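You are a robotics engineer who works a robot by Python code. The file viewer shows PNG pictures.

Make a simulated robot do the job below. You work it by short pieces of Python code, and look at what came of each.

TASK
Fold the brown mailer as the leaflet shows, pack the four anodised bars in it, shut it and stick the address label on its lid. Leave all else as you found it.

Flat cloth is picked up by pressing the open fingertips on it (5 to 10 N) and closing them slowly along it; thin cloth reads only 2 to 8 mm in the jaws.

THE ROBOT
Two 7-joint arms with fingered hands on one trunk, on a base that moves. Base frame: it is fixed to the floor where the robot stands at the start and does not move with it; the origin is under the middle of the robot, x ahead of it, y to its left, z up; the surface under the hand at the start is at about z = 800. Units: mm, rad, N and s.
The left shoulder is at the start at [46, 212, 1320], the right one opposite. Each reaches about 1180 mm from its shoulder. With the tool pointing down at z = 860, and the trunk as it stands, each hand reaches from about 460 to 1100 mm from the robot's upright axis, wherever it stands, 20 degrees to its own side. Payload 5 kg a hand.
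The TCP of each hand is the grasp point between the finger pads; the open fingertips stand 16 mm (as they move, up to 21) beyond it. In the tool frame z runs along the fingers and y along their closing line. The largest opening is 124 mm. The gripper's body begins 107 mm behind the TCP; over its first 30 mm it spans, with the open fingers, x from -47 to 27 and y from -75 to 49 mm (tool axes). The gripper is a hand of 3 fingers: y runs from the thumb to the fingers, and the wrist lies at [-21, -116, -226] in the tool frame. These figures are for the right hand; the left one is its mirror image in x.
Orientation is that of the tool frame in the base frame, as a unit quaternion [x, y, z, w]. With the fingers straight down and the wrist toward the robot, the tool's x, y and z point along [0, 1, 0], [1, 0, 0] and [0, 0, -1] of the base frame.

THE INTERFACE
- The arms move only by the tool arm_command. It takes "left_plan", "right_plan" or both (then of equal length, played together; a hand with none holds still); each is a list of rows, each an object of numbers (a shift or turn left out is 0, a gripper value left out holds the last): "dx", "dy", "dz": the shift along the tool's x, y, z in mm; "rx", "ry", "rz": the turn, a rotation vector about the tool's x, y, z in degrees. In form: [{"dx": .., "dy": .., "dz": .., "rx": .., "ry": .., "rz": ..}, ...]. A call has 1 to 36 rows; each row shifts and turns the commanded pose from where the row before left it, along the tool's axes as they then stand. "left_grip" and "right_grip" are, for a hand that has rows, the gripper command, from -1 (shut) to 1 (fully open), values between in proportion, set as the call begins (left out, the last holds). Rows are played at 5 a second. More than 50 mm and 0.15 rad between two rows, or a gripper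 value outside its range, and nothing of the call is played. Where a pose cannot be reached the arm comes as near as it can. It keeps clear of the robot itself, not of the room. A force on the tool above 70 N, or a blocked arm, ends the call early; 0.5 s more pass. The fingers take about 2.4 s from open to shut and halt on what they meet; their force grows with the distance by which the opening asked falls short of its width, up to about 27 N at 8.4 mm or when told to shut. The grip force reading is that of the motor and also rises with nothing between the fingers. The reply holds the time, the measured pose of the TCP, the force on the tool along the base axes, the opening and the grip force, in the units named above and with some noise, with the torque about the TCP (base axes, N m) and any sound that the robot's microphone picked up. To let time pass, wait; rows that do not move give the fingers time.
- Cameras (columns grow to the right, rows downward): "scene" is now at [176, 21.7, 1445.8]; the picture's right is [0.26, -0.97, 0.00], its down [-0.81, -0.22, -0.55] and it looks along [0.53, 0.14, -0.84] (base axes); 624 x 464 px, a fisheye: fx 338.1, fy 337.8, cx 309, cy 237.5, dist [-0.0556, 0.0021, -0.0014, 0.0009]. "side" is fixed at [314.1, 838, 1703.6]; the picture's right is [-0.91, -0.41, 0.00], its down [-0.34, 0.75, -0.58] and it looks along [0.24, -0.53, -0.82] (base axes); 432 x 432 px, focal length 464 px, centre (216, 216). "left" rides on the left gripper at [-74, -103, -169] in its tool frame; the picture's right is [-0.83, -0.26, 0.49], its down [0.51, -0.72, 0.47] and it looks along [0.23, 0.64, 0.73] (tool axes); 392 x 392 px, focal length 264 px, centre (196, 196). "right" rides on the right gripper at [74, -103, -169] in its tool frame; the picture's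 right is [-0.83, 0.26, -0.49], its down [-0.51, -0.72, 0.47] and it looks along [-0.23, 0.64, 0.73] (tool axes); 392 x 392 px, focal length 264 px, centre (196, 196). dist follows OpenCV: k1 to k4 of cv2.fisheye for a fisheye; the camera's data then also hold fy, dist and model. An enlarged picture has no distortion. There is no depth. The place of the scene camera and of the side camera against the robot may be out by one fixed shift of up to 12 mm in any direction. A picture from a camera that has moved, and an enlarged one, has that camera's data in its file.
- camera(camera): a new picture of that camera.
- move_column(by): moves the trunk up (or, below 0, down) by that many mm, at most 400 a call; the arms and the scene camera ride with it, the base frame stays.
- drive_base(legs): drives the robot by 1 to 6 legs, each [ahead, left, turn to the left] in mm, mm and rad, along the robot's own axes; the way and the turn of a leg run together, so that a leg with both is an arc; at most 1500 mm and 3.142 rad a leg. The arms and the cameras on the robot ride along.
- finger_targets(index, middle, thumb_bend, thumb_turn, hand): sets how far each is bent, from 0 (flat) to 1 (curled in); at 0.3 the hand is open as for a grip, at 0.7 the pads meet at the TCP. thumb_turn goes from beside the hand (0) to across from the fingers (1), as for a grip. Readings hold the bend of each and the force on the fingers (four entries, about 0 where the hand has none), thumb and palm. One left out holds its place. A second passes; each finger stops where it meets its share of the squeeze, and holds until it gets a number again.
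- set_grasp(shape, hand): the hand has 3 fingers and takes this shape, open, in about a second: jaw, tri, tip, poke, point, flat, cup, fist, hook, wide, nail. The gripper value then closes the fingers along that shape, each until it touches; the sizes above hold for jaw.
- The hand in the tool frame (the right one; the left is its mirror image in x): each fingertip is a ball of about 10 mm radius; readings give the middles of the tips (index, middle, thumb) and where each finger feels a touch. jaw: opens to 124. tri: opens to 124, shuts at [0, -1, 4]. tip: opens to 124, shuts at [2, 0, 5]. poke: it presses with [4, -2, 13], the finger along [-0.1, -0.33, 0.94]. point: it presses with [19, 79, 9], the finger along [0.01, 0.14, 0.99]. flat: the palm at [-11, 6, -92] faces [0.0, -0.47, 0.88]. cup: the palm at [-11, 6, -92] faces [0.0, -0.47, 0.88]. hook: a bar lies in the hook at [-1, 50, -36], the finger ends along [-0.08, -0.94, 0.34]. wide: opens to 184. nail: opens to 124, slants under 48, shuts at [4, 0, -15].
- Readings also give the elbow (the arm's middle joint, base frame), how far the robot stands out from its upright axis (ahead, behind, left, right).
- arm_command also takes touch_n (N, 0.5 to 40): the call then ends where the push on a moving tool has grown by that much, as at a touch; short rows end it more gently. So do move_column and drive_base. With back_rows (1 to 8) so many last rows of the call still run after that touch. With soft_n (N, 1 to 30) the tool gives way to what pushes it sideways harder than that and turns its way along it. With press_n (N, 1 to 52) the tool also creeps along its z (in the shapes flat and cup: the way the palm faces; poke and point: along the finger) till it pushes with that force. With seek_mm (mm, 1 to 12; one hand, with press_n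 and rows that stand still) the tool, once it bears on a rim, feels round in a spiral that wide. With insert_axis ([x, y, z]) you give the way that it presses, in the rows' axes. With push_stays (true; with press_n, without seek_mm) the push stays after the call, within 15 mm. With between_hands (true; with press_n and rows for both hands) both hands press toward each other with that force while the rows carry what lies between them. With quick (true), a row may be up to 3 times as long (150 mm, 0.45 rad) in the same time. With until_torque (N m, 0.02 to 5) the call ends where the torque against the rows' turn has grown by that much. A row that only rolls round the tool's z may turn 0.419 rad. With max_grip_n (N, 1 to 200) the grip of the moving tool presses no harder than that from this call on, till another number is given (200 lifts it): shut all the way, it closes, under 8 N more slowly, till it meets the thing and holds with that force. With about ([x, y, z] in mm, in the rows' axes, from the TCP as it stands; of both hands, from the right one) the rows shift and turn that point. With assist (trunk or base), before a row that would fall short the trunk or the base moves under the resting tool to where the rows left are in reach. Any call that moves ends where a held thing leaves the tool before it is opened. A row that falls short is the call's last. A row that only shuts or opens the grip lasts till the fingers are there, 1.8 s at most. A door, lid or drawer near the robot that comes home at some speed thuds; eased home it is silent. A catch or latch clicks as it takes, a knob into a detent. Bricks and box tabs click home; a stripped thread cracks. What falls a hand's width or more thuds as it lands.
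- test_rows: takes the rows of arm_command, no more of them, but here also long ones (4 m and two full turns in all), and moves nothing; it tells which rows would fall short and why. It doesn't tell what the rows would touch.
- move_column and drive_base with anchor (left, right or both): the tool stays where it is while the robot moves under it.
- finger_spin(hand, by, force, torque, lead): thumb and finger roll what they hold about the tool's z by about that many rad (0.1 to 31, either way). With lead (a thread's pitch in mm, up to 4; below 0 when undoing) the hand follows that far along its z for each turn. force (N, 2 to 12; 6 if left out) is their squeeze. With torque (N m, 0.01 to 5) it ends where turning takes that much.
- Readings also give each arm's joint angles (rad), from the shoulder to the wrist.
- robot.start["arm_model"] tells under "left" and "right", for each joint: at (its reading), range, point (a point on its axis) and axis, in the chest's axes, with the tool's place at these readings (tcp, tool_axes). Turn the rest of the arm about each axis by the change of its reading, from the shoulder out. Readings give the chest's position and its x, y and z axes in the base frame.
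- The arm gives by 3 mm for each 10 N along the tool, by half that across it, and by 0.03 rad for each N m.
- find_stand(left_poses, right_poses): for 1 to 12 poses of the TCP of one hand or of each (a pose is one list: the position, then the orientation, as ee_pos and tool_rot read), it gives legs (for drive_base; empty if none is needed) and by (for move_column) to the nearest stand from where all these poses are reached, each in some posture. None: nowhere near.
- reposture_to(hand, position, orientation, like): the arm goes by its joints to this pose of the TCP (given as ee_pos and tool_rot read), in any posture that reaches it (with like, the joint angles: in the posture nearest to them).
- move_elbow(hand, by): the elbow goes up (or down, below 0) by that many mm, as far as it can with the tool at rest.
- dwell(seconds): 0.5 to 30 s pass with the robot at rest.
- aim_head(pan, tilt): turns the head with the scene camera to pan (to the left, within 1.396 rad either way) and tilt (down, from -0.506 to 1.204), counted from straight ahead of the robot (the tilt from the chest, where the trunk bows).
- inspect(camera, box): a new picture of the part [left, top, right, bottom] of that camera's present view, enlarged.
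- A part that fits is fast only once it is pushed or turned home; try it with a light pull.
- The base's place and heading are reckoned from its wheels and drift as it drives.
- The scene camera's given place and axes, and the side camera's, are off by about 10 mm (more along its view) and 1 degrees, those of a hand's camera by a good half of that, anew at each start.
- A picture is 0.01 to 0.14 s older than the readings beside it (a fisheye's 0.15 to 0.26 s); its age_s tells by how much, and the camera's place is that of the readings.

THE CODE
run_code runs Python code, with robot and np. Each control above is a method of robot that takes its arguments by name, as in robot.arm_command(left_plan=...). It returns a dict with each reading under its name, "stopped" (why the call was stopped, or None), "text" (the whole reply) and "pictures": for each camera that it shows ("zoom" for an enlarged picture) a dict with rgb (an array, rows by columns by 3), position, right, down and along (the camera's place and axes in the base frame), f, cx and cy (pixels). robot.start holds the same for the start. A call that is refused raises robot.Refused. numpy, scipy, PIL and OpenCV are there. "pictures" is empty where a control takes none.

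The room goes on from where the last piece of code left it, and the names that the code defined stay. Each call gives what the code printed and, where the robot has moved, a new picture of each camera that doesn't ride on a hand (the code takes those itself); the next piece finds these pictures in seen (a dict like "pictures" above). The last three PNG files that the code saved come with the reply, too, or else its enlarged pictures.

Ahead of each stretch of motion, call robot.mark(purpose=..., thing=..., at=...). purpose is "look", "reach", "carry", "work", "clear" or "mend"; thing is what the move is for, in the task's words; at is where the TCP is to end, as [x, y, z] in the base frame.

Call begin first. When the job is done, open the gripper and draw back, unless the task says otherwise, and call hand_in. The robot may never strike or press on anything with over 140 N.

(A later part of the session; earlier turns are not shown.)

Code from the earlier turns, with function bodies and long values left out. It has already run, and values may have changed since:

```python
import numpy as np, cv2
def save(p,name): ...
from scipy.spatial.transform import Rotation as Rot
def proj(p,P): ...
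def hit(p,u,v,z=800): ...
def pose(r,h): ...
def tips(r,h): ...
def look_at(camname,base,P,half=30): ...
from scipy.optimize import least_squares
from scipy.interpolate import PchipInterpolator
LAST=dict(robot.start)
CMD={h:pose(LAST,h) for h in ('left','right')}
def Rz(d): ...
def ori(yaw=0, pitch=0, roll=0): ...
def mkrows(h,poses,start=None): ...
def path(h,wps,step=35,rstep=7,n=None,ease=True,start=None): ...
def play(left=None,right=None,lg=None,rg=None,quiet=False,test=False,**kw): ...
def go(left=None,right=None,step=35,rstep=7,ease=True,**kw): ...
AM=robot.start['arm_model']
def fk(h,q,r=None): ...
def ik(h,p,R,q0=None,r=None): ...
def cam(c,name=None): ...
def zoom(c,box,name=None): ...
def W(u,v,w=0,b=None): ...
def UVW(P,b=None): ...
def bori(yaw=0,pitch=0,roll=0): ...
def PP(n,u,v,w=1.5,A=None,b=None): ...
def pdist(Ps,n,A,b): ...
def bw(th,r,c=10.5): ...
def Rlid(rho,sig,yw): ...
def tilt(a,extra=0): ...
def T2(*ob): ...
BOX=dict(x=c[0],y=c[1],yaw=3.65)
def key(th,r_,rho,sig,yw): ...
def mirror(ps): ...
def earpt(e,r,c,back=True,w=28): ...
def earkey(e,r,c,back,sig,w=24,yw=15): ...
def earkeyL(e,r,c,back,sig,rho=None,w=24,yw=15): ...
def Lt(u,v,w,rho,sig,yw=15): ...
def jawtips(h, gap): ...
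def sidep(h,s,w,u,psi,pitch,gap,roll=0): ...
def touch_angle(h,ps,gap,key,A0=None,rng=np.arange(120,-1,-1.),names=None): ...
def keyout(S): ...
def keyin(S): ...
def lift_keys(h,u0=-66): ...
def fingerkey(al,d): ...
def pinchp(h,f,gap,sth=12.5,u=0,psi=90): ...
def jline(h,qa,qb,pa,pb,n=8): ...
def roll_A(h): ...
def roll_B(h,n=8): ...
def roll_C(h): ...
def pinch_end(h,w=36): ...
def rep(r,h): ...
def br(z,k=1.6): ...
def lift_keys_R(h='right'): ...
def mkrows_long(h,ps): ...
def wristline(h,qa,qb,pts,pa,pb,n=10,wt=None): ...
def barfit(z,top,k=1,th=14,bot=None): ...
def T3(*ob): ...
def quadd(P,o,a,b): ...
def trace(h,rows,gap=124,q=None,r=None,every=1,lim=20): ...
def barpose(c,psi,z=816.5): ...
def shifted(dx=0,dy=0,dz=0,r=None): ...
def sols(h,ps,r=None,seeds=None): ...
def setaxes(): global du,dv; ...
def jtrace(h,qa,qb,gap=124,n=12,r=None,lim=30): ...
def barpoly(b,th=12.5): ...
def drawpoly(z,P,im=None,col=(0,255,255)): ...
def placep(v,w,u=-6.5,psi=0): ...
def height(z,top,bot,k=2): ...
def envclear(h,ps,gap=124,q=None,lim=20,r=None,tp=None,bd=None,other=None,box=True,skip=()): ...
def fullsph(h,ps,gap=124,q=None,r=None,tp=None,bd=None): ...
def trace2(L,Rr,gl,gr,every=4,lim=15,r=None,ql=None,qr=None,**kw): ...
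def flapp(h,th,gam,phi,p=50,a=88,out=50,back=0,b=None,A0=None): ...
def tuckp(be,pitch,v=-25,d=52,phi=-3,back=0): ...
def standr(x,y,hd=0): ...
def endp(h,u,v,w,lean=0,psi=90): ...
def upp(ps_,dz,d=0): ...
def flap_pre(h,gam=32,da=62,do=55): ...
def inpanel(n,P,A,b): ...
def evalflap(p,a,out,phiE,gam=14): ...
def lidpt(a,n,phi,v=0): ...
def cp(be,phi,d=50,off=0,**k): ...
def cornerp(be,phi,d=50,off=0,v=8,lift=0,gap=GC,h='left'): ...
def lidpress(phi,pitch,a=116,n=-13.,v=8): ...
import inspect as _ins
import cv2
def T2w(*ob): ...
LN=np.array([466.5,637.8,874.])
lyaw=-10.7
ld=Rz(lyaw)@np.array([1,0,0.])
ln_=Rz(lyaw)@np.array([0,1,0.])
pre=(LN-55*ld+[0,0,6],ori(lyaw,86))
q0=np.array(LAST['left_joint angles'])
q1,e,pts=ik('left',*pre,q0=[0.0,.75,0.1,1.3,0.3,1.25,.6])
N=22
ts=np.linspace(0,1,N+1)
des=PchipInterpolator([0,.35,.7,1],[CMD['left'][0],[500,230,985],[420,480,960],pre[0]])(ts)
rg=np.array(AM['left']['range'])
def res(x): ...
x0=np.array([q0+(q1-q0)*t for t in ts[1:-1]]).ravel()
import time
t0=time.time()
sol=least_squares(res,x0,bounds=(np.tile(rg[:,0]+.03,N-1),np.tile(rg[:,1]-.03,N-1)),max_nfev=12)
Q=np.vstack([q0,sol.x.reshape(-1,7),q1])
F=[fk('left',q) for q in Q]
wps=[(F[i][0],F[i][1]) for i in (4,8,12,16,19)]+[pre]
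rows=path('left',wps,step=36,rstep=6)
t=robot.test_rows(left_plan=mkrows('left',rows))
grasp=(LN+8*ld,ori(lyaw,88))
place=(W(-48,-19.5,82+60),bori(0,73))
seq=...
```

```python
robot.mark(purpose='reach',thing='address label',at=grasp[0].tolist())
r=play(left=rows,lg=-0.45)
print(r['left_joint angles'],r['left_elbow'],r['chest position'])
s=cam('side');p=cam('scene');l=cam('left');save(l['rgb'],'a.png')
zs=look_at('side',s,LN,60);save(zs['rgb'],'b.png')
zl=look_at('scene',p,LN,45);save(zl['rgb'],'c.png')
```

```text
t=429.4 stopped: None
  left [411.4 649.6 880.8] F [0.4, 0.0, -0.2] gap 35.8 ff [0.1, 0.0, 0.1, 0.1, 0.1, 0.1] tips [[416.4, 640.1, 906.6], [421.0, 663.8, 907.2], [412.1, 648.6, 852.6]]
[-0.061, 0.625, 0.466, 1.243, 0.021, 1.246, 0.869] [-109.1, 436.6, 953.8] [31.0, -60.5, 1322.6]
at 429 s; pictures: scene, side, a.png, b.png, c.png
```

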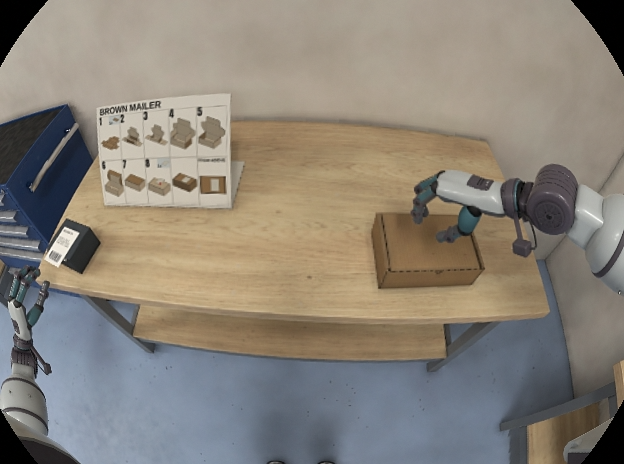

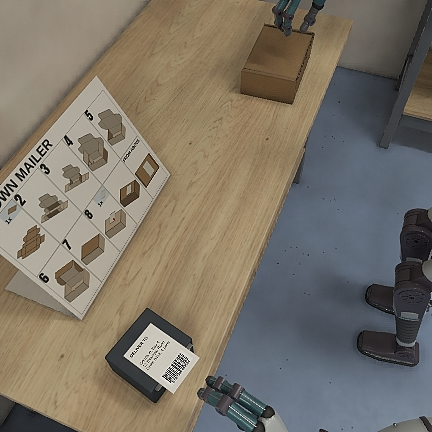

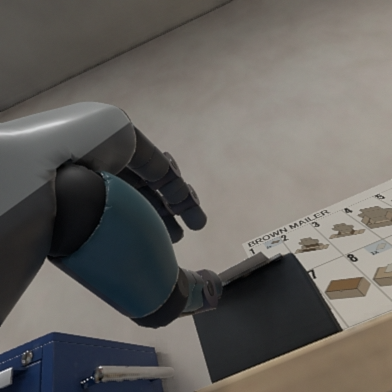

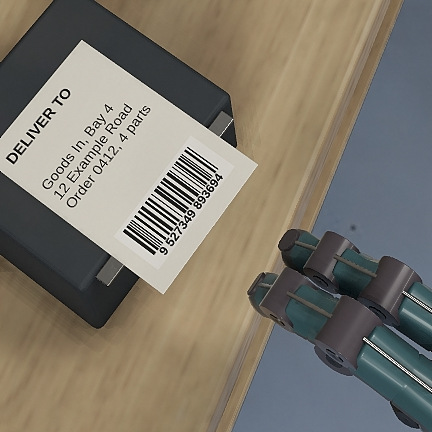

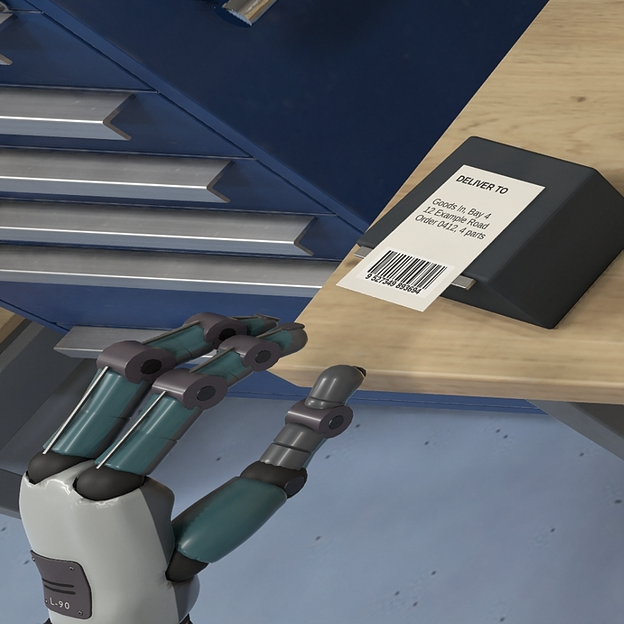

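```python
def dr(z,pts=(),circ=()):
    im=z['rgb'].copy()
    for t in circ:
        u,v=proj(z,t)[0];cv2.circle(im,(int(round(u)),int(round(v))),int(10*z['f']/np.linalg.norm(t-z['position'])),(255,0,0),1,cv2.LINE_AA)
    for P in pts:
        uv=proj(z,P);cv2.polylines(im,[np.round(uv*16).astype(np.int32)],True,(0,255,255),1,cv2.LINE_AA,4)
    return im
Lc=np.array([LN+114*ld+37.8*ln_,LN+114*ld-37.8*ln_,LN-37.8*ln_,LN+37.8*ln_])
zh=zoom('left',[165,180,315,330]);zh2=dict(zh);zh2['rgb']=np.clip(zh['rgb']*1.7,0,255).astype(np.uint8)
save(dr(zh2,[Lc],tips(LAST,'left')),'a.png')
save(dr(zs,[Lc],tips(LAST,'left')),'b.png')
save(dr(zl,[Lc],tips(LAST,'left')),'c.png')
```

```text
at 429 s; pictures: a.png, b.png, c.png
```

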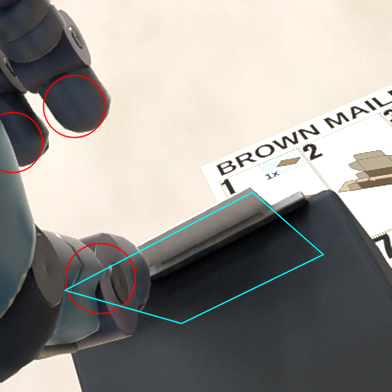

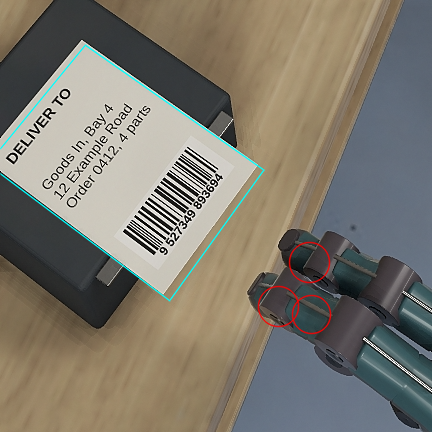

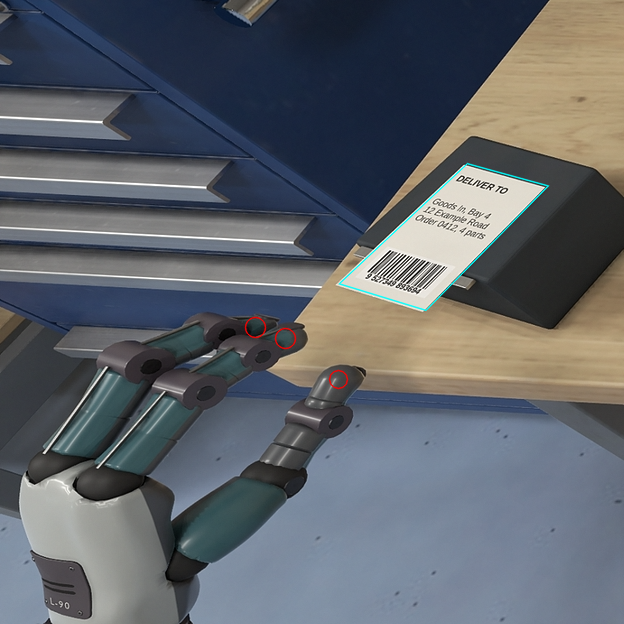

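```python
tp=tips(LAST,'left');print(np.round(tp,1))
za=look_at('side',s,tp[0]*.5+tp[1]*.5,18);save(dr(za,[],tp),'a.png')
zb=look_at('scene',p,tp[0]*.5+tp[2]*.5,18);save(dr(zb,[],tp),'b.png')
for nm,ob in (('scene+hand',((zl,(425,311)),(zh,(253,188)))),('side+hand',((zs,(257,164)),(zh,(253,188)))),('side+scene',((zs,(257,164)),(zl,(425,311))))):
    P,e=T2w(*ob);print(nm,P.round(1),round(e,1))
print(Lc[2])
```

```text
[[416.4 640.1 906.6]
 [421.  663.8 907.2]
 [412.1 648.6 852.6]]
scene+hand [458.3 599.8 874.6] 0.1
side+hand [463.1 599.9 876.3] 0.2
side+scene [461.  600.1 874.4] 2.3
[459.48 600.66 874.  ]
at 429 s; pictures: a.png, b.png
```

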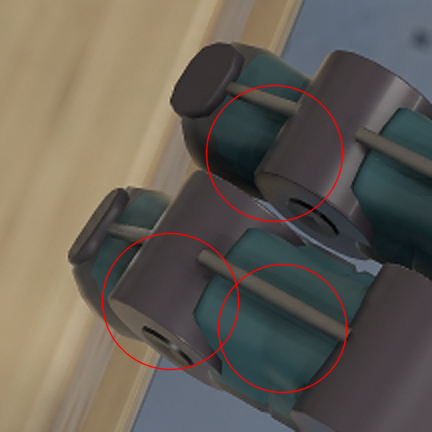

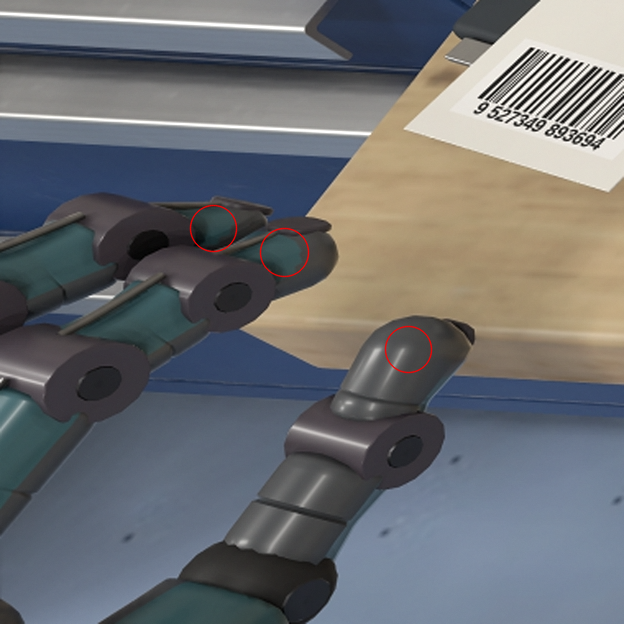

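```python
LN=np.array([465.0,637.4,874.6])
grasp=(LN+7.5*ld-1.5*ln_+[0,0,-0.3],ori(lyaw,88))
robot.mark(purpose='reach',thing='address label',at=grasp[0].tolist())
r=go(left=[grasp],step=18,rstep=4,lg=-0.6)
s=cam('side');zs=look_at('side',s,LN+20*ld,45);save(zs['rgb'],'a.png')
zh=zoom('left',[150,160,310,320]);zh2=dict(zh);zh2['rgb']=np.clip(zh['rgb']*1.7,0,255).astype(np.uint8);save(zh2['rgb'],'b.png')
p=cam('scene');zl=look_at('scene',p,LN+10*ld,28);save(zl['rgb'],'c.png')
```

```text
t=431.0 stopped: None
  left [471.2 634.7 873. ] F [0.5, -0.4, -0.3] gap 26.4 ff [0.1, 0.0, 0.0, 0.1, 0.0, 0.0] tips [[474.9, 626.1, 894.5], [480.1, 648.7, 895.6], [473.1, 634.7, 849.8]]
at 431 s; pictures: scene, side, a.png, b.png, c.png
```

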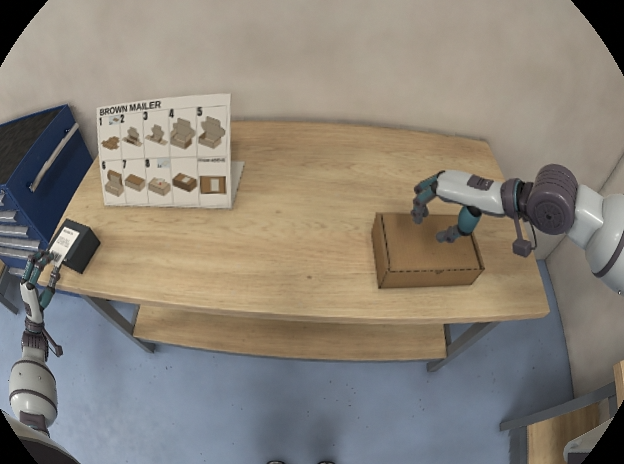

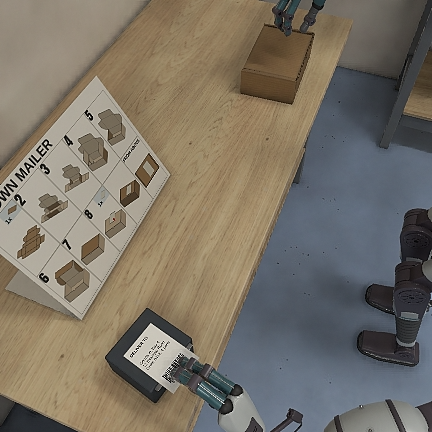

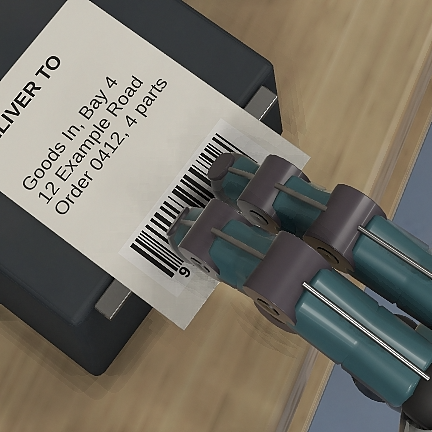

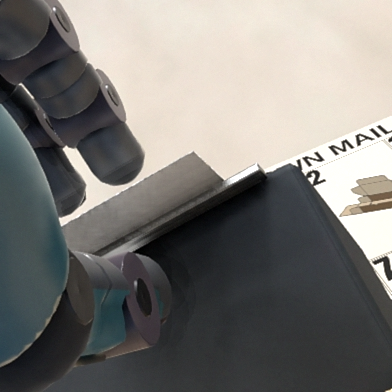

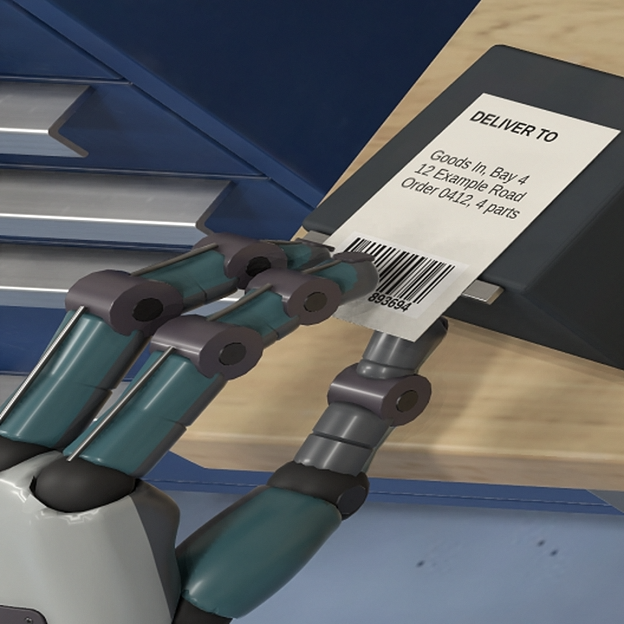

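```python
g2=(grasp[0]+[0,0,1.6]+0.8*ld,grasp[1])
r=play(left=[g2]*7,lg=-1,max_grip_n=12)
rep(r,'left')
s=cam('side');zs=look_at('side',s,LN+45*ld,55);save(zs['rgb'],'a.png')
zh=zoom('left',[150,160,310,320]);zh2=dict(zh);zh2['rgb']=np.clip(zh['rgb']*1.7,0,255).astype(np.uint8);save(zh2['rgb'],'b.png')
p=cam('scene');zl=look_at('scene',p,LN+40*ld,30);save(zl['rgb'],'c.png')
```

```text
t=432.8 stopped: None
  left [472.7 635.2 877.2] F [-0.2, 0.1, 3.1] gap 0.1 ff [7.3, 4.1, 0.1, 0.0, 8.5, 0.1] tips [[476.3, 627.1, 883.0], [480.6, 649.3, 883.5], [475.5, 635.1, 866.6]]
[0.7, 0.7, 0.7, 1.0] [[-7.3, 6.0, 4.8], [15.3, 6.5, 4.9], [0.4, -10.5, 3.2]] [[-8.4, -0.5, 6.4], [16.4, -1.6, 5.1], [-0.1, -1.1, 2.7]] [array([-68.2, 930.3,  83. ]), array([-61.7, 952. ,  83.5]), array([-68.1, 938.3,  66.6])] 12.5
[]
at 433 s; pictures: scene, side, a.png, b.png, c.png
```

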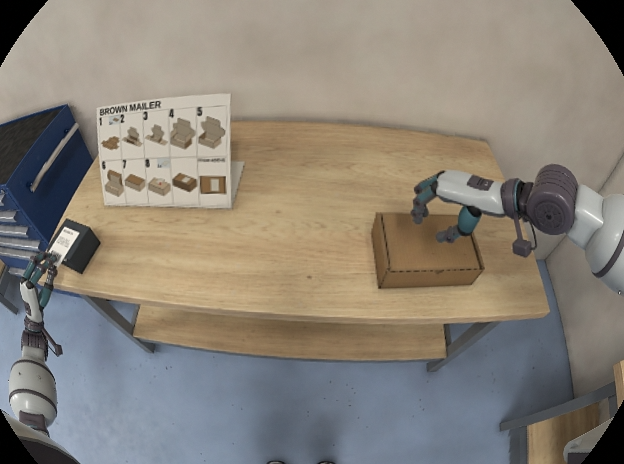

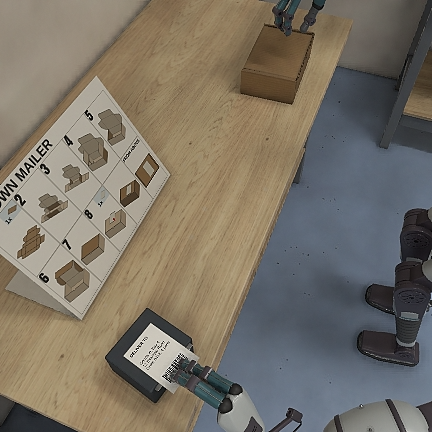

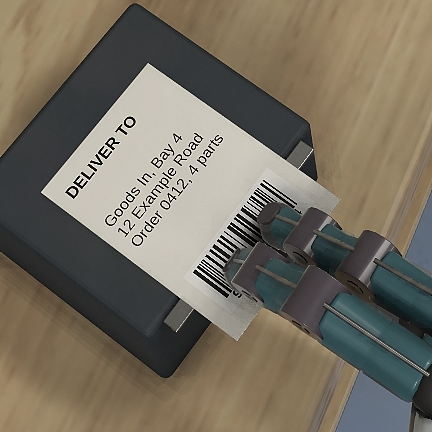

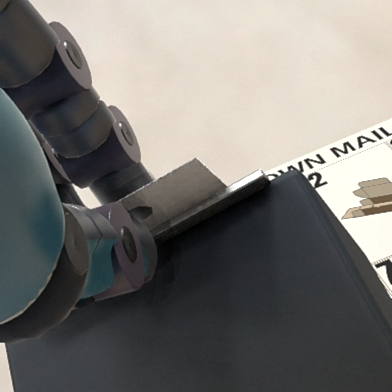

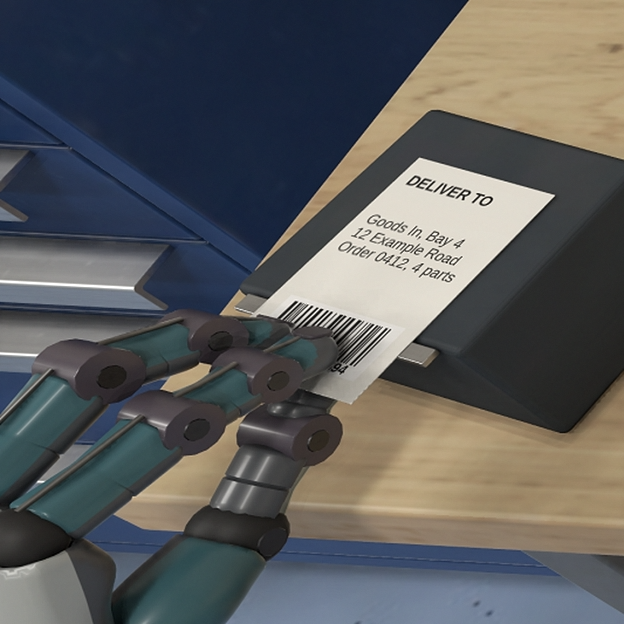

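```python
robot.mark(purpose='carry',thing='address label',at=(g2[0]+[0,0,30]-14*ld).tolist())
rows=[(g2[0]+[0,0,dz]-db*ld,g2[1]) for dz,db in ((4,1),(8,2),(12,4),(17,6),(23,10),(30,14))]
r=play(left=rows,touch_n=14)
rep(r,'left')
s=cam('side');zs=look_at('side',s,LN+45*ld,60);save(zs['rgb'],'a.png')
zh=zoom('left',[130,120,350,340]);zh2=dict(zh);zh2['rgb']=np.clip(zh['rgb']*1.5,0,255).astype(np.uint8);save(zh2['rgb'],'b.png')
p=cam('scene');zl=look_at('scene',p,LN+40*ld+[0,0,15],34);save(zl['rgb'],'c.png')
```

```text
t=434.5 stopped: None
  left [459.8 637.4 905.9] F [-0.6, 0.0, 0.0] gap 0.1 ff [7.3, 3.6, 0.0, 0.0, 10.9, 0.0] tips [[463.3, 629.3, 911.7], [467.6, 652.0, 911.9], [462.7, 637.3, 895.3]]
[0.7, 0.71, 0.7, 1.0] [[-7.3, 6.0, 4.8], [15.8, 6.2, 4.7], [0.4, -10.5, 3.2]] [[-7.5, -2.0, 4.9], [16.0, -2.6, 4.1], [-0.1, -2.6, 3.6]] [array([-80.8, 933.8, 111.7]), array([-74.4, 956. , 111.9]), array([-80.7, 941.8,  95.3])] 11.7
[]
at 435 s; pictures: scene, side, a.png, b.png, c.png
```

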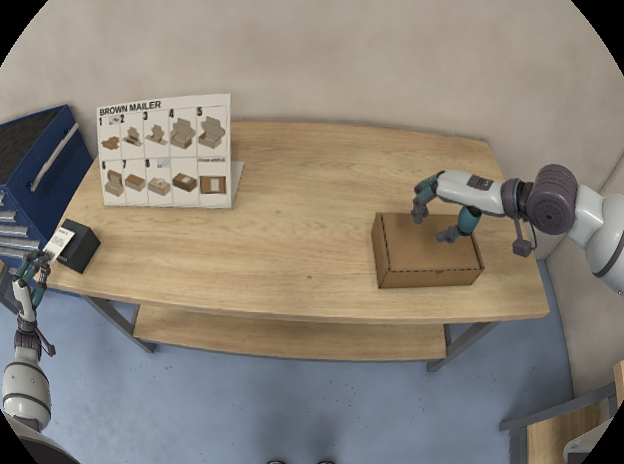

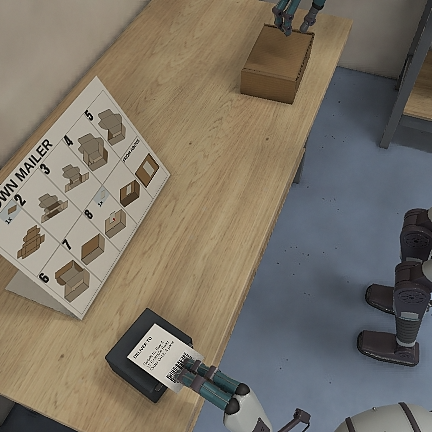

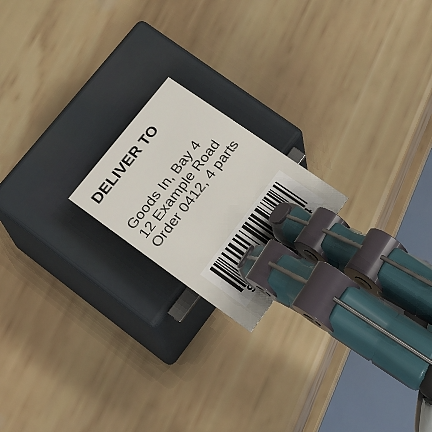

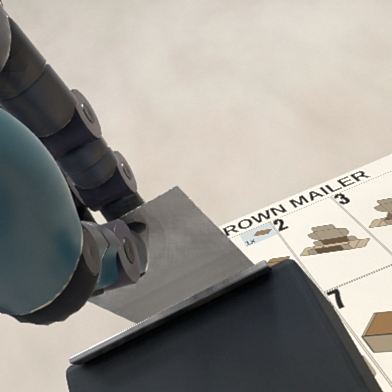

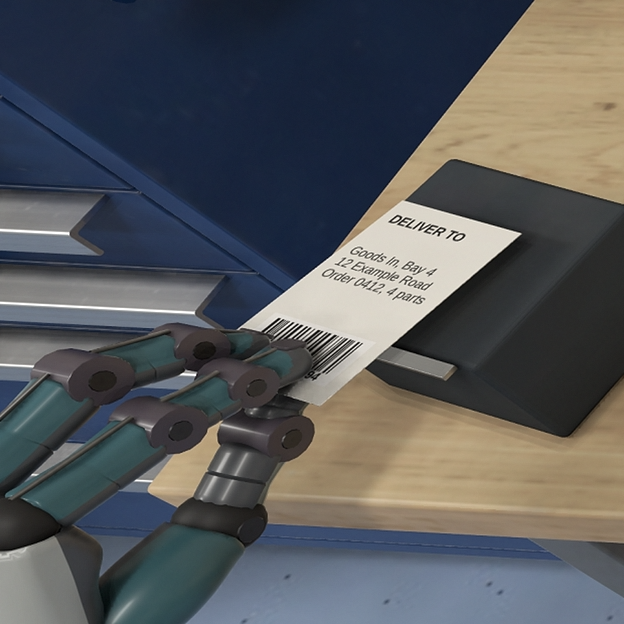

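```python
def shifted(z,d):
    z=dict(z);z['position']=np.array(z['position'])+d;return z
zs_=shifted(zs,np.array([-5.0,1.5,0]))
pl,Rl=pose(LAST,'left')
for nm,a,b in (('FL',(404,200),(68,196)),('FR',(521,233),(168,77)),('NR',(321,404),(346,203))):
    P,e=T2w((zl,a),(zs_,b));print(nm,P.round(1),round(e,1),(Rl.T@(P-pl)).round(1))
P,e=T2w((zh,(176,185)),(zs_,(346,203)));print('NR',P.round(1),round(e,1),(Rl.T@(P-pl)).round(1))
P=hit(zs_,252,334,P[2]);print('NL',(Rl.T@(P-pl)).round(1))
z1=look_at('scene',p,LN+50*ld+[0,0,22],24);save(z1['rgb'],'a.png')
```

```text
FL [572.2 655.4 889.3] 0.3 [ 38.8 -13.  107.5]
FR [557.4 581.8 889.7] 0.1 [-36.2 -12.7 106.8]
NR [447.3 605.4 897.5] 1.1 [-33.7  -8.6  -5.9]
NR [445.1 605.6 903.2] 1.7 [-34.   -2.9  -8.4]
NL [40.9 -2.9 -8.8]
at 435 s; pictures: a.png
```

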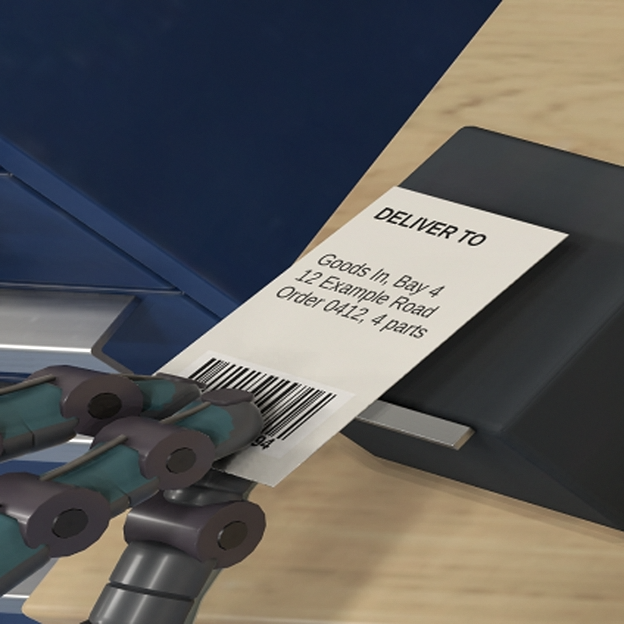

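```python
zb=look_at('scene',p,W(-5,0,60),62);save(zb['rgb'],'a.png')
zbs=look_at('side',s,W(0,0,50),46);save(zbs['rgb'],'b.png')
rc=cam('right');save(rc['rgb'],'c.png')
top=np.array([W(-77.4,118,81),W(77.4,118,81),W(77.4,-118,81),W(-77.4,-118,81)])
print(proj(zb,top).round(),proj(zbs,top).round(),proj(rc,top).round())
print([ (n,UVW(PP(*a)).round(1)) for n,a in ()])
```

```text
[[ 83. 406.]
 [ 43. 160.]
 [472. 163.]
 [569. 408.]] [[305. 317.]
 [ 47. 265.]
 [153.  46.]
 [389.  89.]] [[ 84. 248.]
 [190. 226.]
 [290. 403.]
 [191. 544.]]
[]
at 435 s; pictures: a.png, b.png, c.png
```

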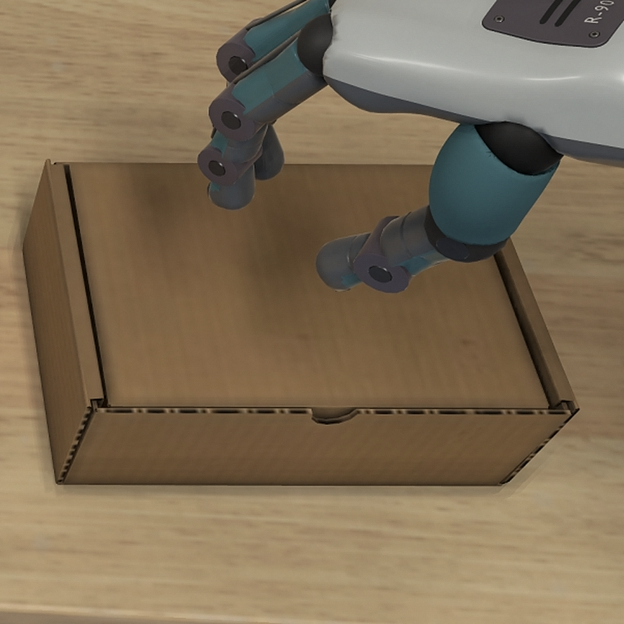

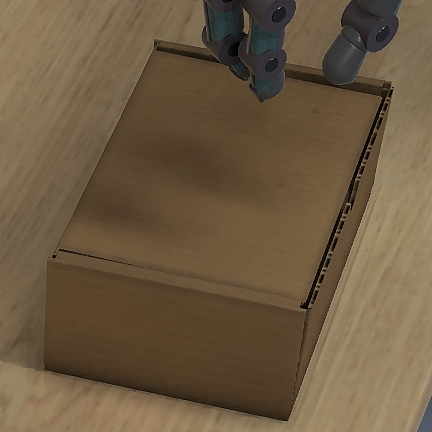

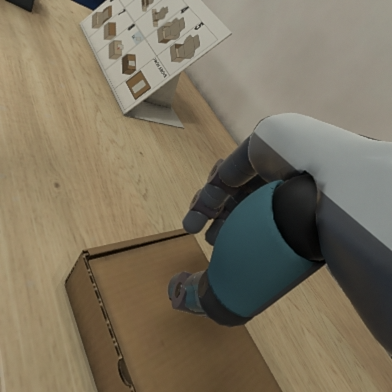

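```python
obs=[((-77.4,119,81),(89,406)),((77.4,119,81),(49,160)),((-77.4,-119,81),(579,409)),((-78.5,118,0),(57,485)),((-78.5,-118,0),(503,485))]
def rs(x):
    b=dict(x=x[0],y=x[1],yaw=x[2]);return np.concatenate([proj(zb,W(*a,b=b))[0]-uv for a,uv in obs])
so=least_squares(rs,[BOX['x'],BOX['y'],BOX['yaw']]);print(so.x,so.fun.round(1))
BOX.update(x=so.x[0],y=so.x[1],yaw=so.x[2]);setaxes()
print(UVW(hit(rc,83,251,881)),UVW(hit(zbs,307,309,881)),UVW(hit(zbs,48,260,881)),UVW(hit(zbs,393,88,881)))
# label in tool frame
LT=np.array([[2.0+37.8,-7.5,107],[2.0-37.8,-7.5,107],[3.5-37.8,-2.9,-8],[3.5+37.8,-2.9,-8]])
def labelpose(far_u,far_v,far_w,pit,yaw=0.7):
    R=bori(yaw,pit);return (W(far_u,far_v,far_w)-R@LT[:2].mean(0),R)
hover=labelpose(57,-19.6,82+22,71)
print(hover[0].round(1),[UVW(hover[0]+hover[1]@t).round(1) for t in LT])
pl,Rl=CMD['left']
for name,wps in {
 'a':[(np.array([480,600,950.]),ori(-12,86)),(np.array([570,330,975.]),ori(-18,80)),(np.array([610,20,975.]),ori(-14,75)),(np.array([597,-220,965.]),ori(-2,72)),hover],
 'b':[(np.array([480,600,950.]),ori(-11,86)),(np.array([570,330,975.]),ori(-12,78)),(np.array([610,20,975.]),ori(-6,72)),(np.array([597,-220,965.]),ori(2,71)),hover]}.items():
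    rows=path('left',wps,step=44,rstep=6);print(name,len(rows))
    print(robot.test_rows(left_plan=mkrows('left',rows))['text'])
```

```text
[ 635.46 -296.      5.59] [-0.6 -0.4 -0.8 -0.5 -0.2 -1.1  2.   0.2 -0.3  1.9]
[-79.21 118.68  81.  ] [-76.87 114.74  81.  ] [ 78.21 117.48  81.  ] [ -79.68 -115.49   81.  ]
[ 596.2 -322.8  945.9] [array([ 56.5,  18.2, 104. ]), array([ 57.5, -57.4, 104. ]), array([-49.8, -57.2, 145.8]), array([-50.7,  18.4, 145.8])]
a 25
every row is in reach
left fingertips at the last pose, as now bent (base frame): [[604.0, -330.0, 950.0], [601.0, -307.0, 950.0], [596.0, -323.0, 936.0]]
b 25
every row is in reach
left fingertips at the last pose, as now bent (base frame): [[604.0, -330.0, 950.0], [601.0, -306.0, 950.0], [596.0, -323.0, 935.0]]
at 435 s; pictures: scene, side
```

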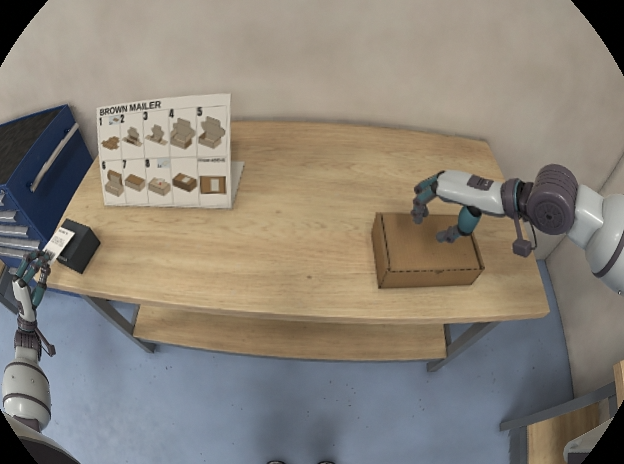

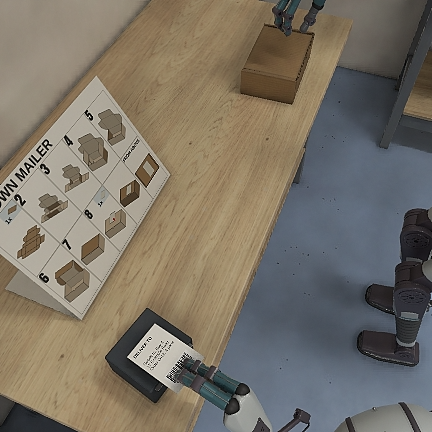

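```python
wps=[(np.array([478,603,950.]),ori(-11,86)),(np.array([570,330,975.]),ori(-12,78)),(np.array([610,20,975.]),ori(-6,72)),(np.array([600,-220,965.]),ori(2,71)),hover]
Lr=path('left',wps,step=44,rstep=6);n=len(Lr)
rh=(W(50,-72,82+16+62),bori(18,-2))
Rr=path('right',[rh],n=14);Rr=Rr+[Rr[-1]]*(n-len(Rr))
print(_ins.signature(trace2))
trace2(Lr,Rr,0,10)
print(robot.test_rows(left_plan=mkrows('left',Lr),right_plan=mkrows('right',Rr))['text'])
for ps in Lr[::2]:
    print((ps[0]+ps[1]@LT[:2].mean(0)).round(),end=' ')
```

```text
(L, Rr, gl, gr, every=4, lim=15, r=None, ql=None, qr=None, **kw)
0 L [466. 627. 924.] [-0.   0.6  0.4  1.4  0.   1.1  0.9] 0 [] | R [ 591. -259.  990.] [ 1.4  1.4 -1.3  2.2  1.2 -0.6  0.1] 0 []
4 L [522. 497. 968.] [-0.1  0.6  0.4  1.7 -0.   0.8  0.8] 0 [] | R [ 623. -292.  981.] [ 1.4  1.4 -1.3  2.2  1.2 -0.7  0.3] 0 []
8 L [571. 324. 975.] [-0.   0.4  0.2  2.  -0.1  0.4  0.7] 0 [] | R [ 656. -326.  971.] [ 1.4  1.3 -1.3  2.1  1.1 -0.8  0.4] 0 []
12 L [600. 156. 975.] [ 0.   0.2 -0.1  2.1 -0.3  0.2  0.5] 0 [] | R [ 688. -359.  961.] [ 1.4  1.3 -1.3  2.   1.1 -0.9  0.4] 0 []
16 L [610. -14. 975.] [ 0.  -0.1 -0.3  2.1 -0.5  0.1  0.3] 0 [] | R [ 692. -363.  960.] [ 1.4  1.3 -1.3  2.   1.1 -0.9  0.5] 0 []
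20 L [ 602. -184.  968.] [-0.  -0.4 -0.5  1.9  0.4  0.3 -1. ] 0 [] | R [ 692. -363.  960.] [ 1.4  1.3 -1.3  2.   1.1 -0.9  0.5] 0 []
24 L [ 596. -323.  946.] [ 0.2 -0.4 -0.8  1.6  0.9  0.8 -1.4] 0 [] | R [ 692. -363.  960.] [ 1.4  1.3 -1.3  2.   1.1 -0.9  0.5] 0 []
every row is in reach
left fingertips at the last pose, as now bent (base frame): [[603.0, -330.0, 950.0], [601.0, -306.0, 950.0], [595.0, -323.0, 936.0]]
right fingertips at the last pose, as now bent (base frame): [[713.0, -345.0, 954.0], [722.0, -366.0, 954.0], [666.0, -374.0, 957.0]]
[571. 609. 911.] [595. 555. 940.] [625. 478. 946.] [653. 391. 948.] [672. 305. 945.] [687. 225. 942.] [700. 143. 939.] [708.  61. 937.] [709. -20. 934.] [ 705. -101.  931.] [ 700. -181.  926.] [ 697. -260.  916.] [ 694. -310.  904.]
at 435 s; pictures: scene, side
```

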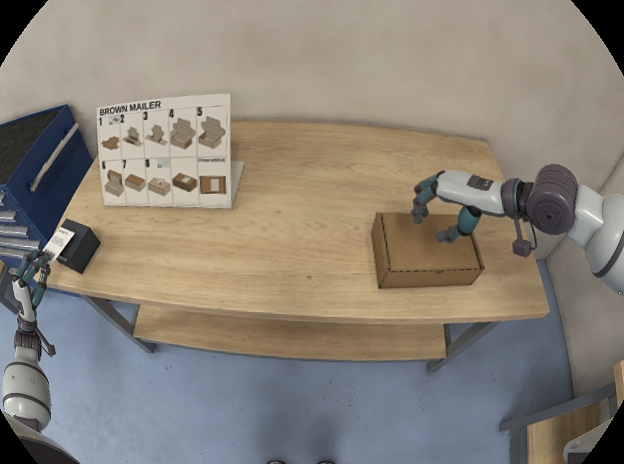

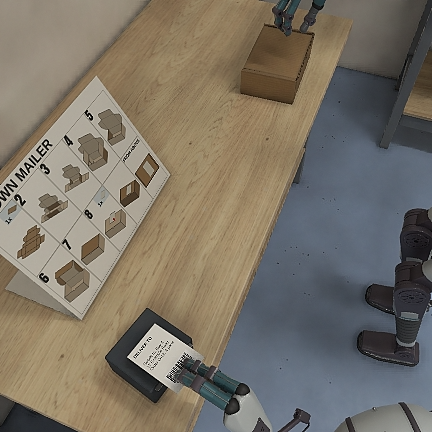

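```python
hover=labelpose(57,-19.6,82+27,71)
wps[-1]=hover;wps[-2]=(np.array([600,-220,970.]),ori(2,71))
Lr=path('left',wps,step=44,rstep=6);n=len(Lr)
rh=(W(50,-72,82+16+66),bori(18,-2))
Rr=path('right',[rh],n=14);Rr=Rr+[Rr[-1]]*(n-len(Rr))
robot.mark(purpose='carry',thing='address label',at=hover[0].tolist())
r=play(left=Lr,right=Rr,rg=-0.95)
print(r['left_joint angles'],r['left_elbow'],r['right_joint angles'],r['chest position']);rep(r,'left')
p=cam('scene');s=cam('side')
zb=look_at('scene',p,W(-5,0,80),62);save(zb['rgb'],'a.png')
zbs=look_at('side',s,W(0,0,80),46);save(zbs['rgb'],'b.png')
rc=cam('right');save(rc['rgb'],'c.png')
```

```text
t=445.0 stopped: None
  left [ 596.7 -321.6  950.8] F [0.0, 0.3, -0.4] gap 0.1 ff [7.2, 3.8, 0.1, 0.1, 11.2, 0.1] tips [[603.9, -329.7, 954.2], [600.7, -304.9, 954.9], [596.2, -321.3, 939.8]]
  right [ 694.  -363.6  963.3] F [-1.0, -0.1, 0.1] gap 6.5 ff [0.0, 0.0, 0.0, 0.0, 0.1, 0.0] tips [[697.4, -351.8, 959.4], [709.7, -374.5, 959.4], [686.4, -365.5, 963.0]]
[0.817, -0.065, -1.459, 1.578, 1.745, 1.494, -1.665] [261.6, 106.4, 895.5] [1.388, 1.281, -1.241, 1.967, 1.126, -0.908, 0.447] [31.2, -59.2, 1322.6]
[0.71, 0.71, 0.7, 1.0] [[-8.9, 5.3, 4.8], [16.1, 5.8, 4.2], [0.4, -10.5, 3.2]] [[-8.0, -2.4, 4.2], [16.1, -2.8, 4.0], [0.4, -1.1, 4.4]] [array([-34.7, -30.5, 154.2]), array([-35.4,  -5.5, 154.9]), array([-41.5, -21.3, 139.8])] 12.0
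[]
at 445 s; pictures: scene, side, a.png, b.png, c.png
```

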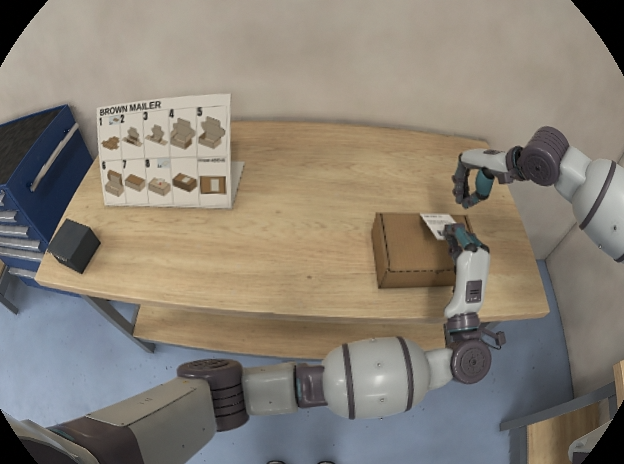

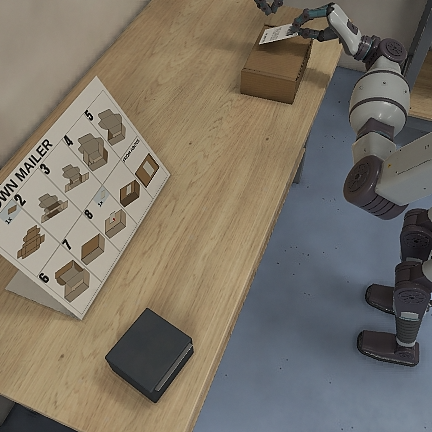

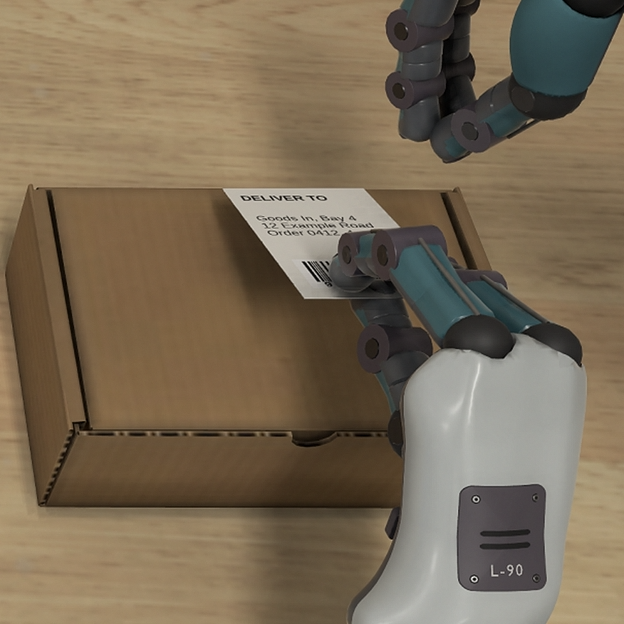

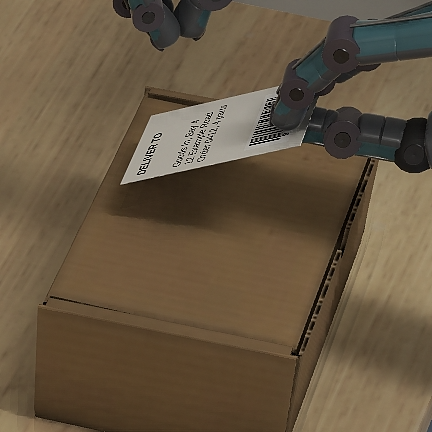

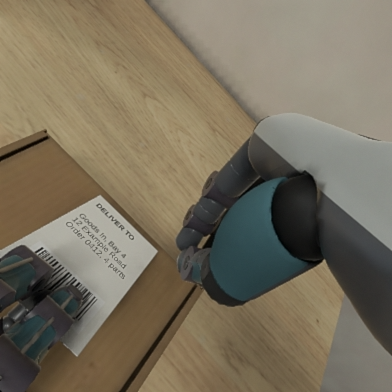

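```python
def calib(z,ob):
    def f(d): return np.r_[np.concatenate([proj(shifted(z,d),W(*a))[0]-uv for a,uv in ob]),0.15*d]
    so=least_squares(f,np.zeros(3));print('shift',so.x.round(1),so.fun[:-3].round(1));return shifted(z,so.x)
zb_=calib(zb,[((77.4,119,81),(33,185)),((77.4,-119,81),(458,187)),((-77.4,119,81),(72,429)),((-78.5,118,0),(42,506))])
zbs_=calib(zbs,[((77.4,119,81),(38,306)),((77.4,-119,81),(147,88)),((-77.4,119,81),(299,357))])
rc_=calib(rc,[((77.4,119,81),(46,130))])
pl,Rl=pose(LAST,'left')
print('pred',[UVW(pl+Rl@t).round(1) for t in LT])
for nm,ob in (('FL',((zb_,(222,188)),(zbs_,(120,184)),(rc_,(99,195)))),('FR',((zb_,(363,188)),(zbs_,(151,115)),(rc_,(158,251)))),('NL',((zb_,(304,298)),(zbs_,(302,145))))):
    print(nm,T2(*ob),T2(*ob[:2]))
print('NR',UVW(hit(rc_,77,356,800+151)))
```

```text
shift [-2.1  1.1  2.4] [-1.  -0.1  0.6  1.2 -0.2 -1.3  0.6  0.4]
shift [ 0.3  0.2 -1.8] [ 1.9  0.2 -0.7 -1.5 -1.2  1.1]
shift [1.  0.3 0.6] [ 0. -0.]
pred [array([ 56.9,  19.5, 108.4]), array([ 58. , -56.1, 108.5]), array([-49.1, -56.1, 150.7]), array([-50.2,  19.5, 150.6])]
FL (array([ 56.1,  24.3, 105.1]), np.float64(0.6)) (array([ 56.1,  24.7, 105.6]), np.float64(0.6))
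FR (array([ 58.1, -52.5, 104.1]), np.float64(0.7)) (array([ 57.4, -51.3, 105. ]), np.float64(0.5))
NL (array([-48.6,  22.1, 151.1]), np.float64(0.4)) (array([-48.6,  22.1, 151.1]), np.float64(0.4))
NR [-46.84 -55.21 151.  ]
at 445 s; pictures: none, as the robot has not moved
```

```python
pl,Rl=pose(LAST,'left');pc,Rc=CMD['left']
near=W(-47.8,-16.2,151.0)           # measured middle of near edge
def lay(u,w,v=-19.6,dy=-1.25):
    Rn=Rz(dy)@Rc;return (W(u,v,w)+Rz(dy)@(pc-near),Rn)
a=lay(-48.4,82+54);b=lay(-48.4,82+45.5);c=lay(-51.4,82+36.5)
Lr=path('left',[a,b,c],step=5,rstep=2,n=8)
rp=(W(42,-15.6,82+16+19),bori(8,-3))
Rr=path('right',[(W(46,-40,82+16+50),bori(13,-2)),rp],n=8)
robot.mark(purpose='carry',thing='address label',at=c[0].tolist())
r=play(left=Lr,right=Rr)
rep(r,'left');rep(r,'right')
p=cam('scene');s=cam('side')
zb=look_at('scene',p,W(-5,0,80),62);save(zb['rgb'],'a.png')
zbs=look_at('side',s,W(0,0,80),46);save(zbs['rgb'],'b.png')
rc=cam('right');save(rc['rgb'],'c.png')
```

```text
t=446.9 stopped: None
  left [ 593.6 -326.5  918.4] F [1.1, 0.1, 0.5] gap 0.1 ff [7.8, 3.7, 0.0, 0.1, 11.2, 0.1] tips [[600.6, -334.8, 921.9], [598.0, -309.9, 922.5], [593.2, -326.2, 907.4]]
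  right [ 678.5 -307.5  916.1] F [-0.4, 0.4, 1.0] gap 6.5 ff [0.0, 0.1, 0.0, 0.1, 0.1, 0.0] tips [[683.8, -296.4, 912.1], [692.1, -320.8, 912.1], [670.7, -308.1, 915.9]]
[0.71, 0.71, 0.7, 1.0] [[-8.9, 5.3, 4.8], [16.1, 5.8, 4.2], [0.4, -10.5, 3.2]] [[-8.2, -1.9, 4.7], [15.9, -1.8, 3.8], [-0.3, -2.8, 2.8]] [array([-38.4, -35.2, 121.9]), array([-38.6, -10.2, 122.5]), array([-45. , -25.9, 107.4])] 12.3
[]
[0.71, 0.7, 0.68, 1.0] [[9.5, 8.0, 3.6], [-16.2, 10.2, 3.5], [1.3, -7.7, 0.6]] None [array([ 48.1,  -5.1, 112.1]), array([ 53.9, -30.2, 112.1]), array([ 33.9, -15.5, 115.9])] 8.3
[]
at 447 s; pictures: scene, side, a.png, b.png, c.png
```

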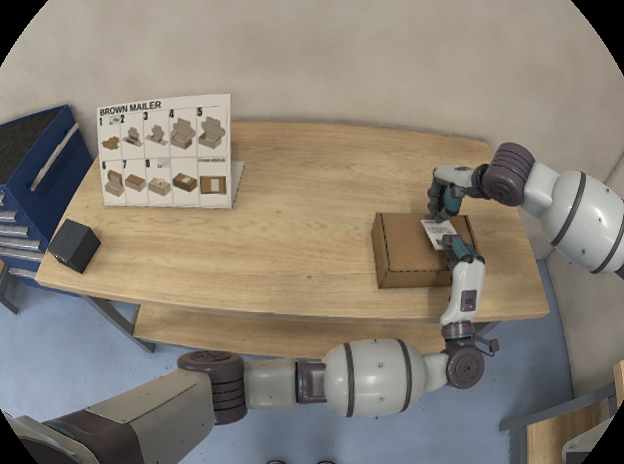

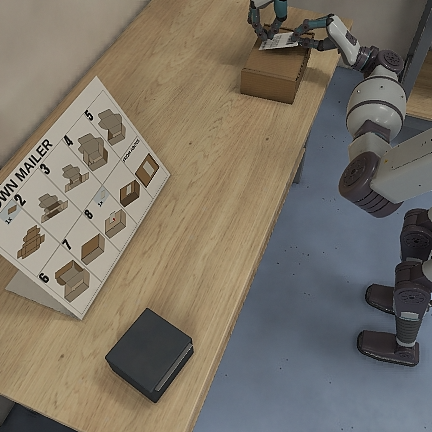

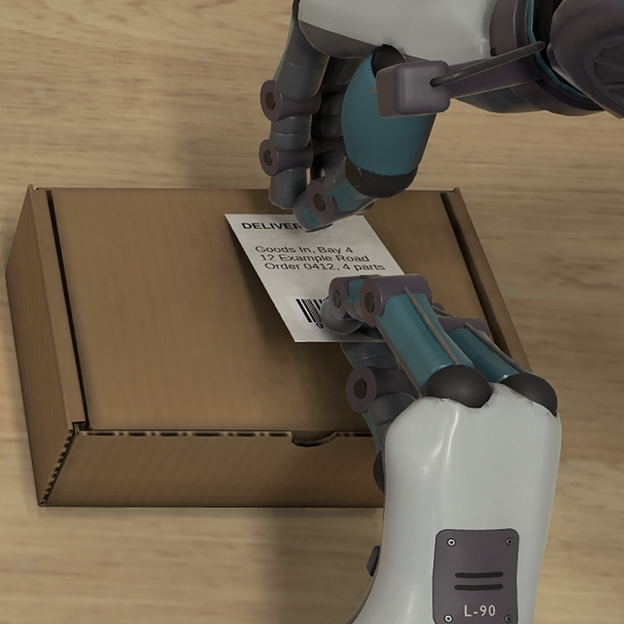

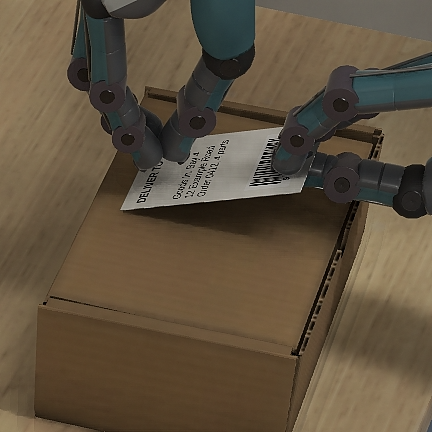

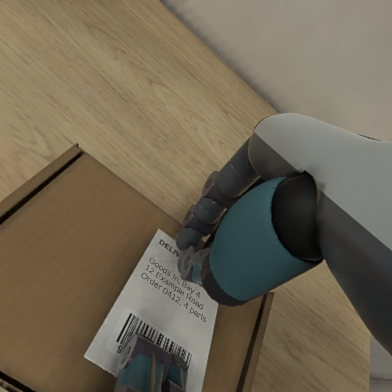

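```python
zb_=shifted(zb,np.array([-2.1,1.1,2.4]));zbs_=shifted(zbs,np.array([.3,.2,-1.8]));rc_=calib(rc,[((77.4,119,81),(77,144)),((77.4,-119,81),(273,293))])
for nm,ob in (('FL',((zb_,(225,213)),(zbs_,(121,209)),(rc_,(159,229)))),('NL',((zb_,(296,341)),(zbs_,(301,192)),(rc_,(83,357))))):
    print(nm,T2(*ob),T2(*ob[:2]))
z=zoom('right',[70,190,250,370]);save(z['rgb'],'a.png')
l=zoom('left',[130,120,350,340]);save(np.clip(l['rgb']*1.4,0,255).astype(np.uint8),'b.png')
```

```text
shift [ 0.4 -0.3  1.8] [ 0.1 -0.2 -0.1  0.2]
FL (array([57. , 15.7, 82.7]), np.float64(0.4)) (array([56.7, 16.5, 83.3]), np.float64(0.1))
NL (array([-51.1,  15.3, 117.5]), np.float64(0.8)) (array([-50.4,  14.8, 116.8]), np.float64(0.4))
at 447 s; pictures: a.png, b.png
```

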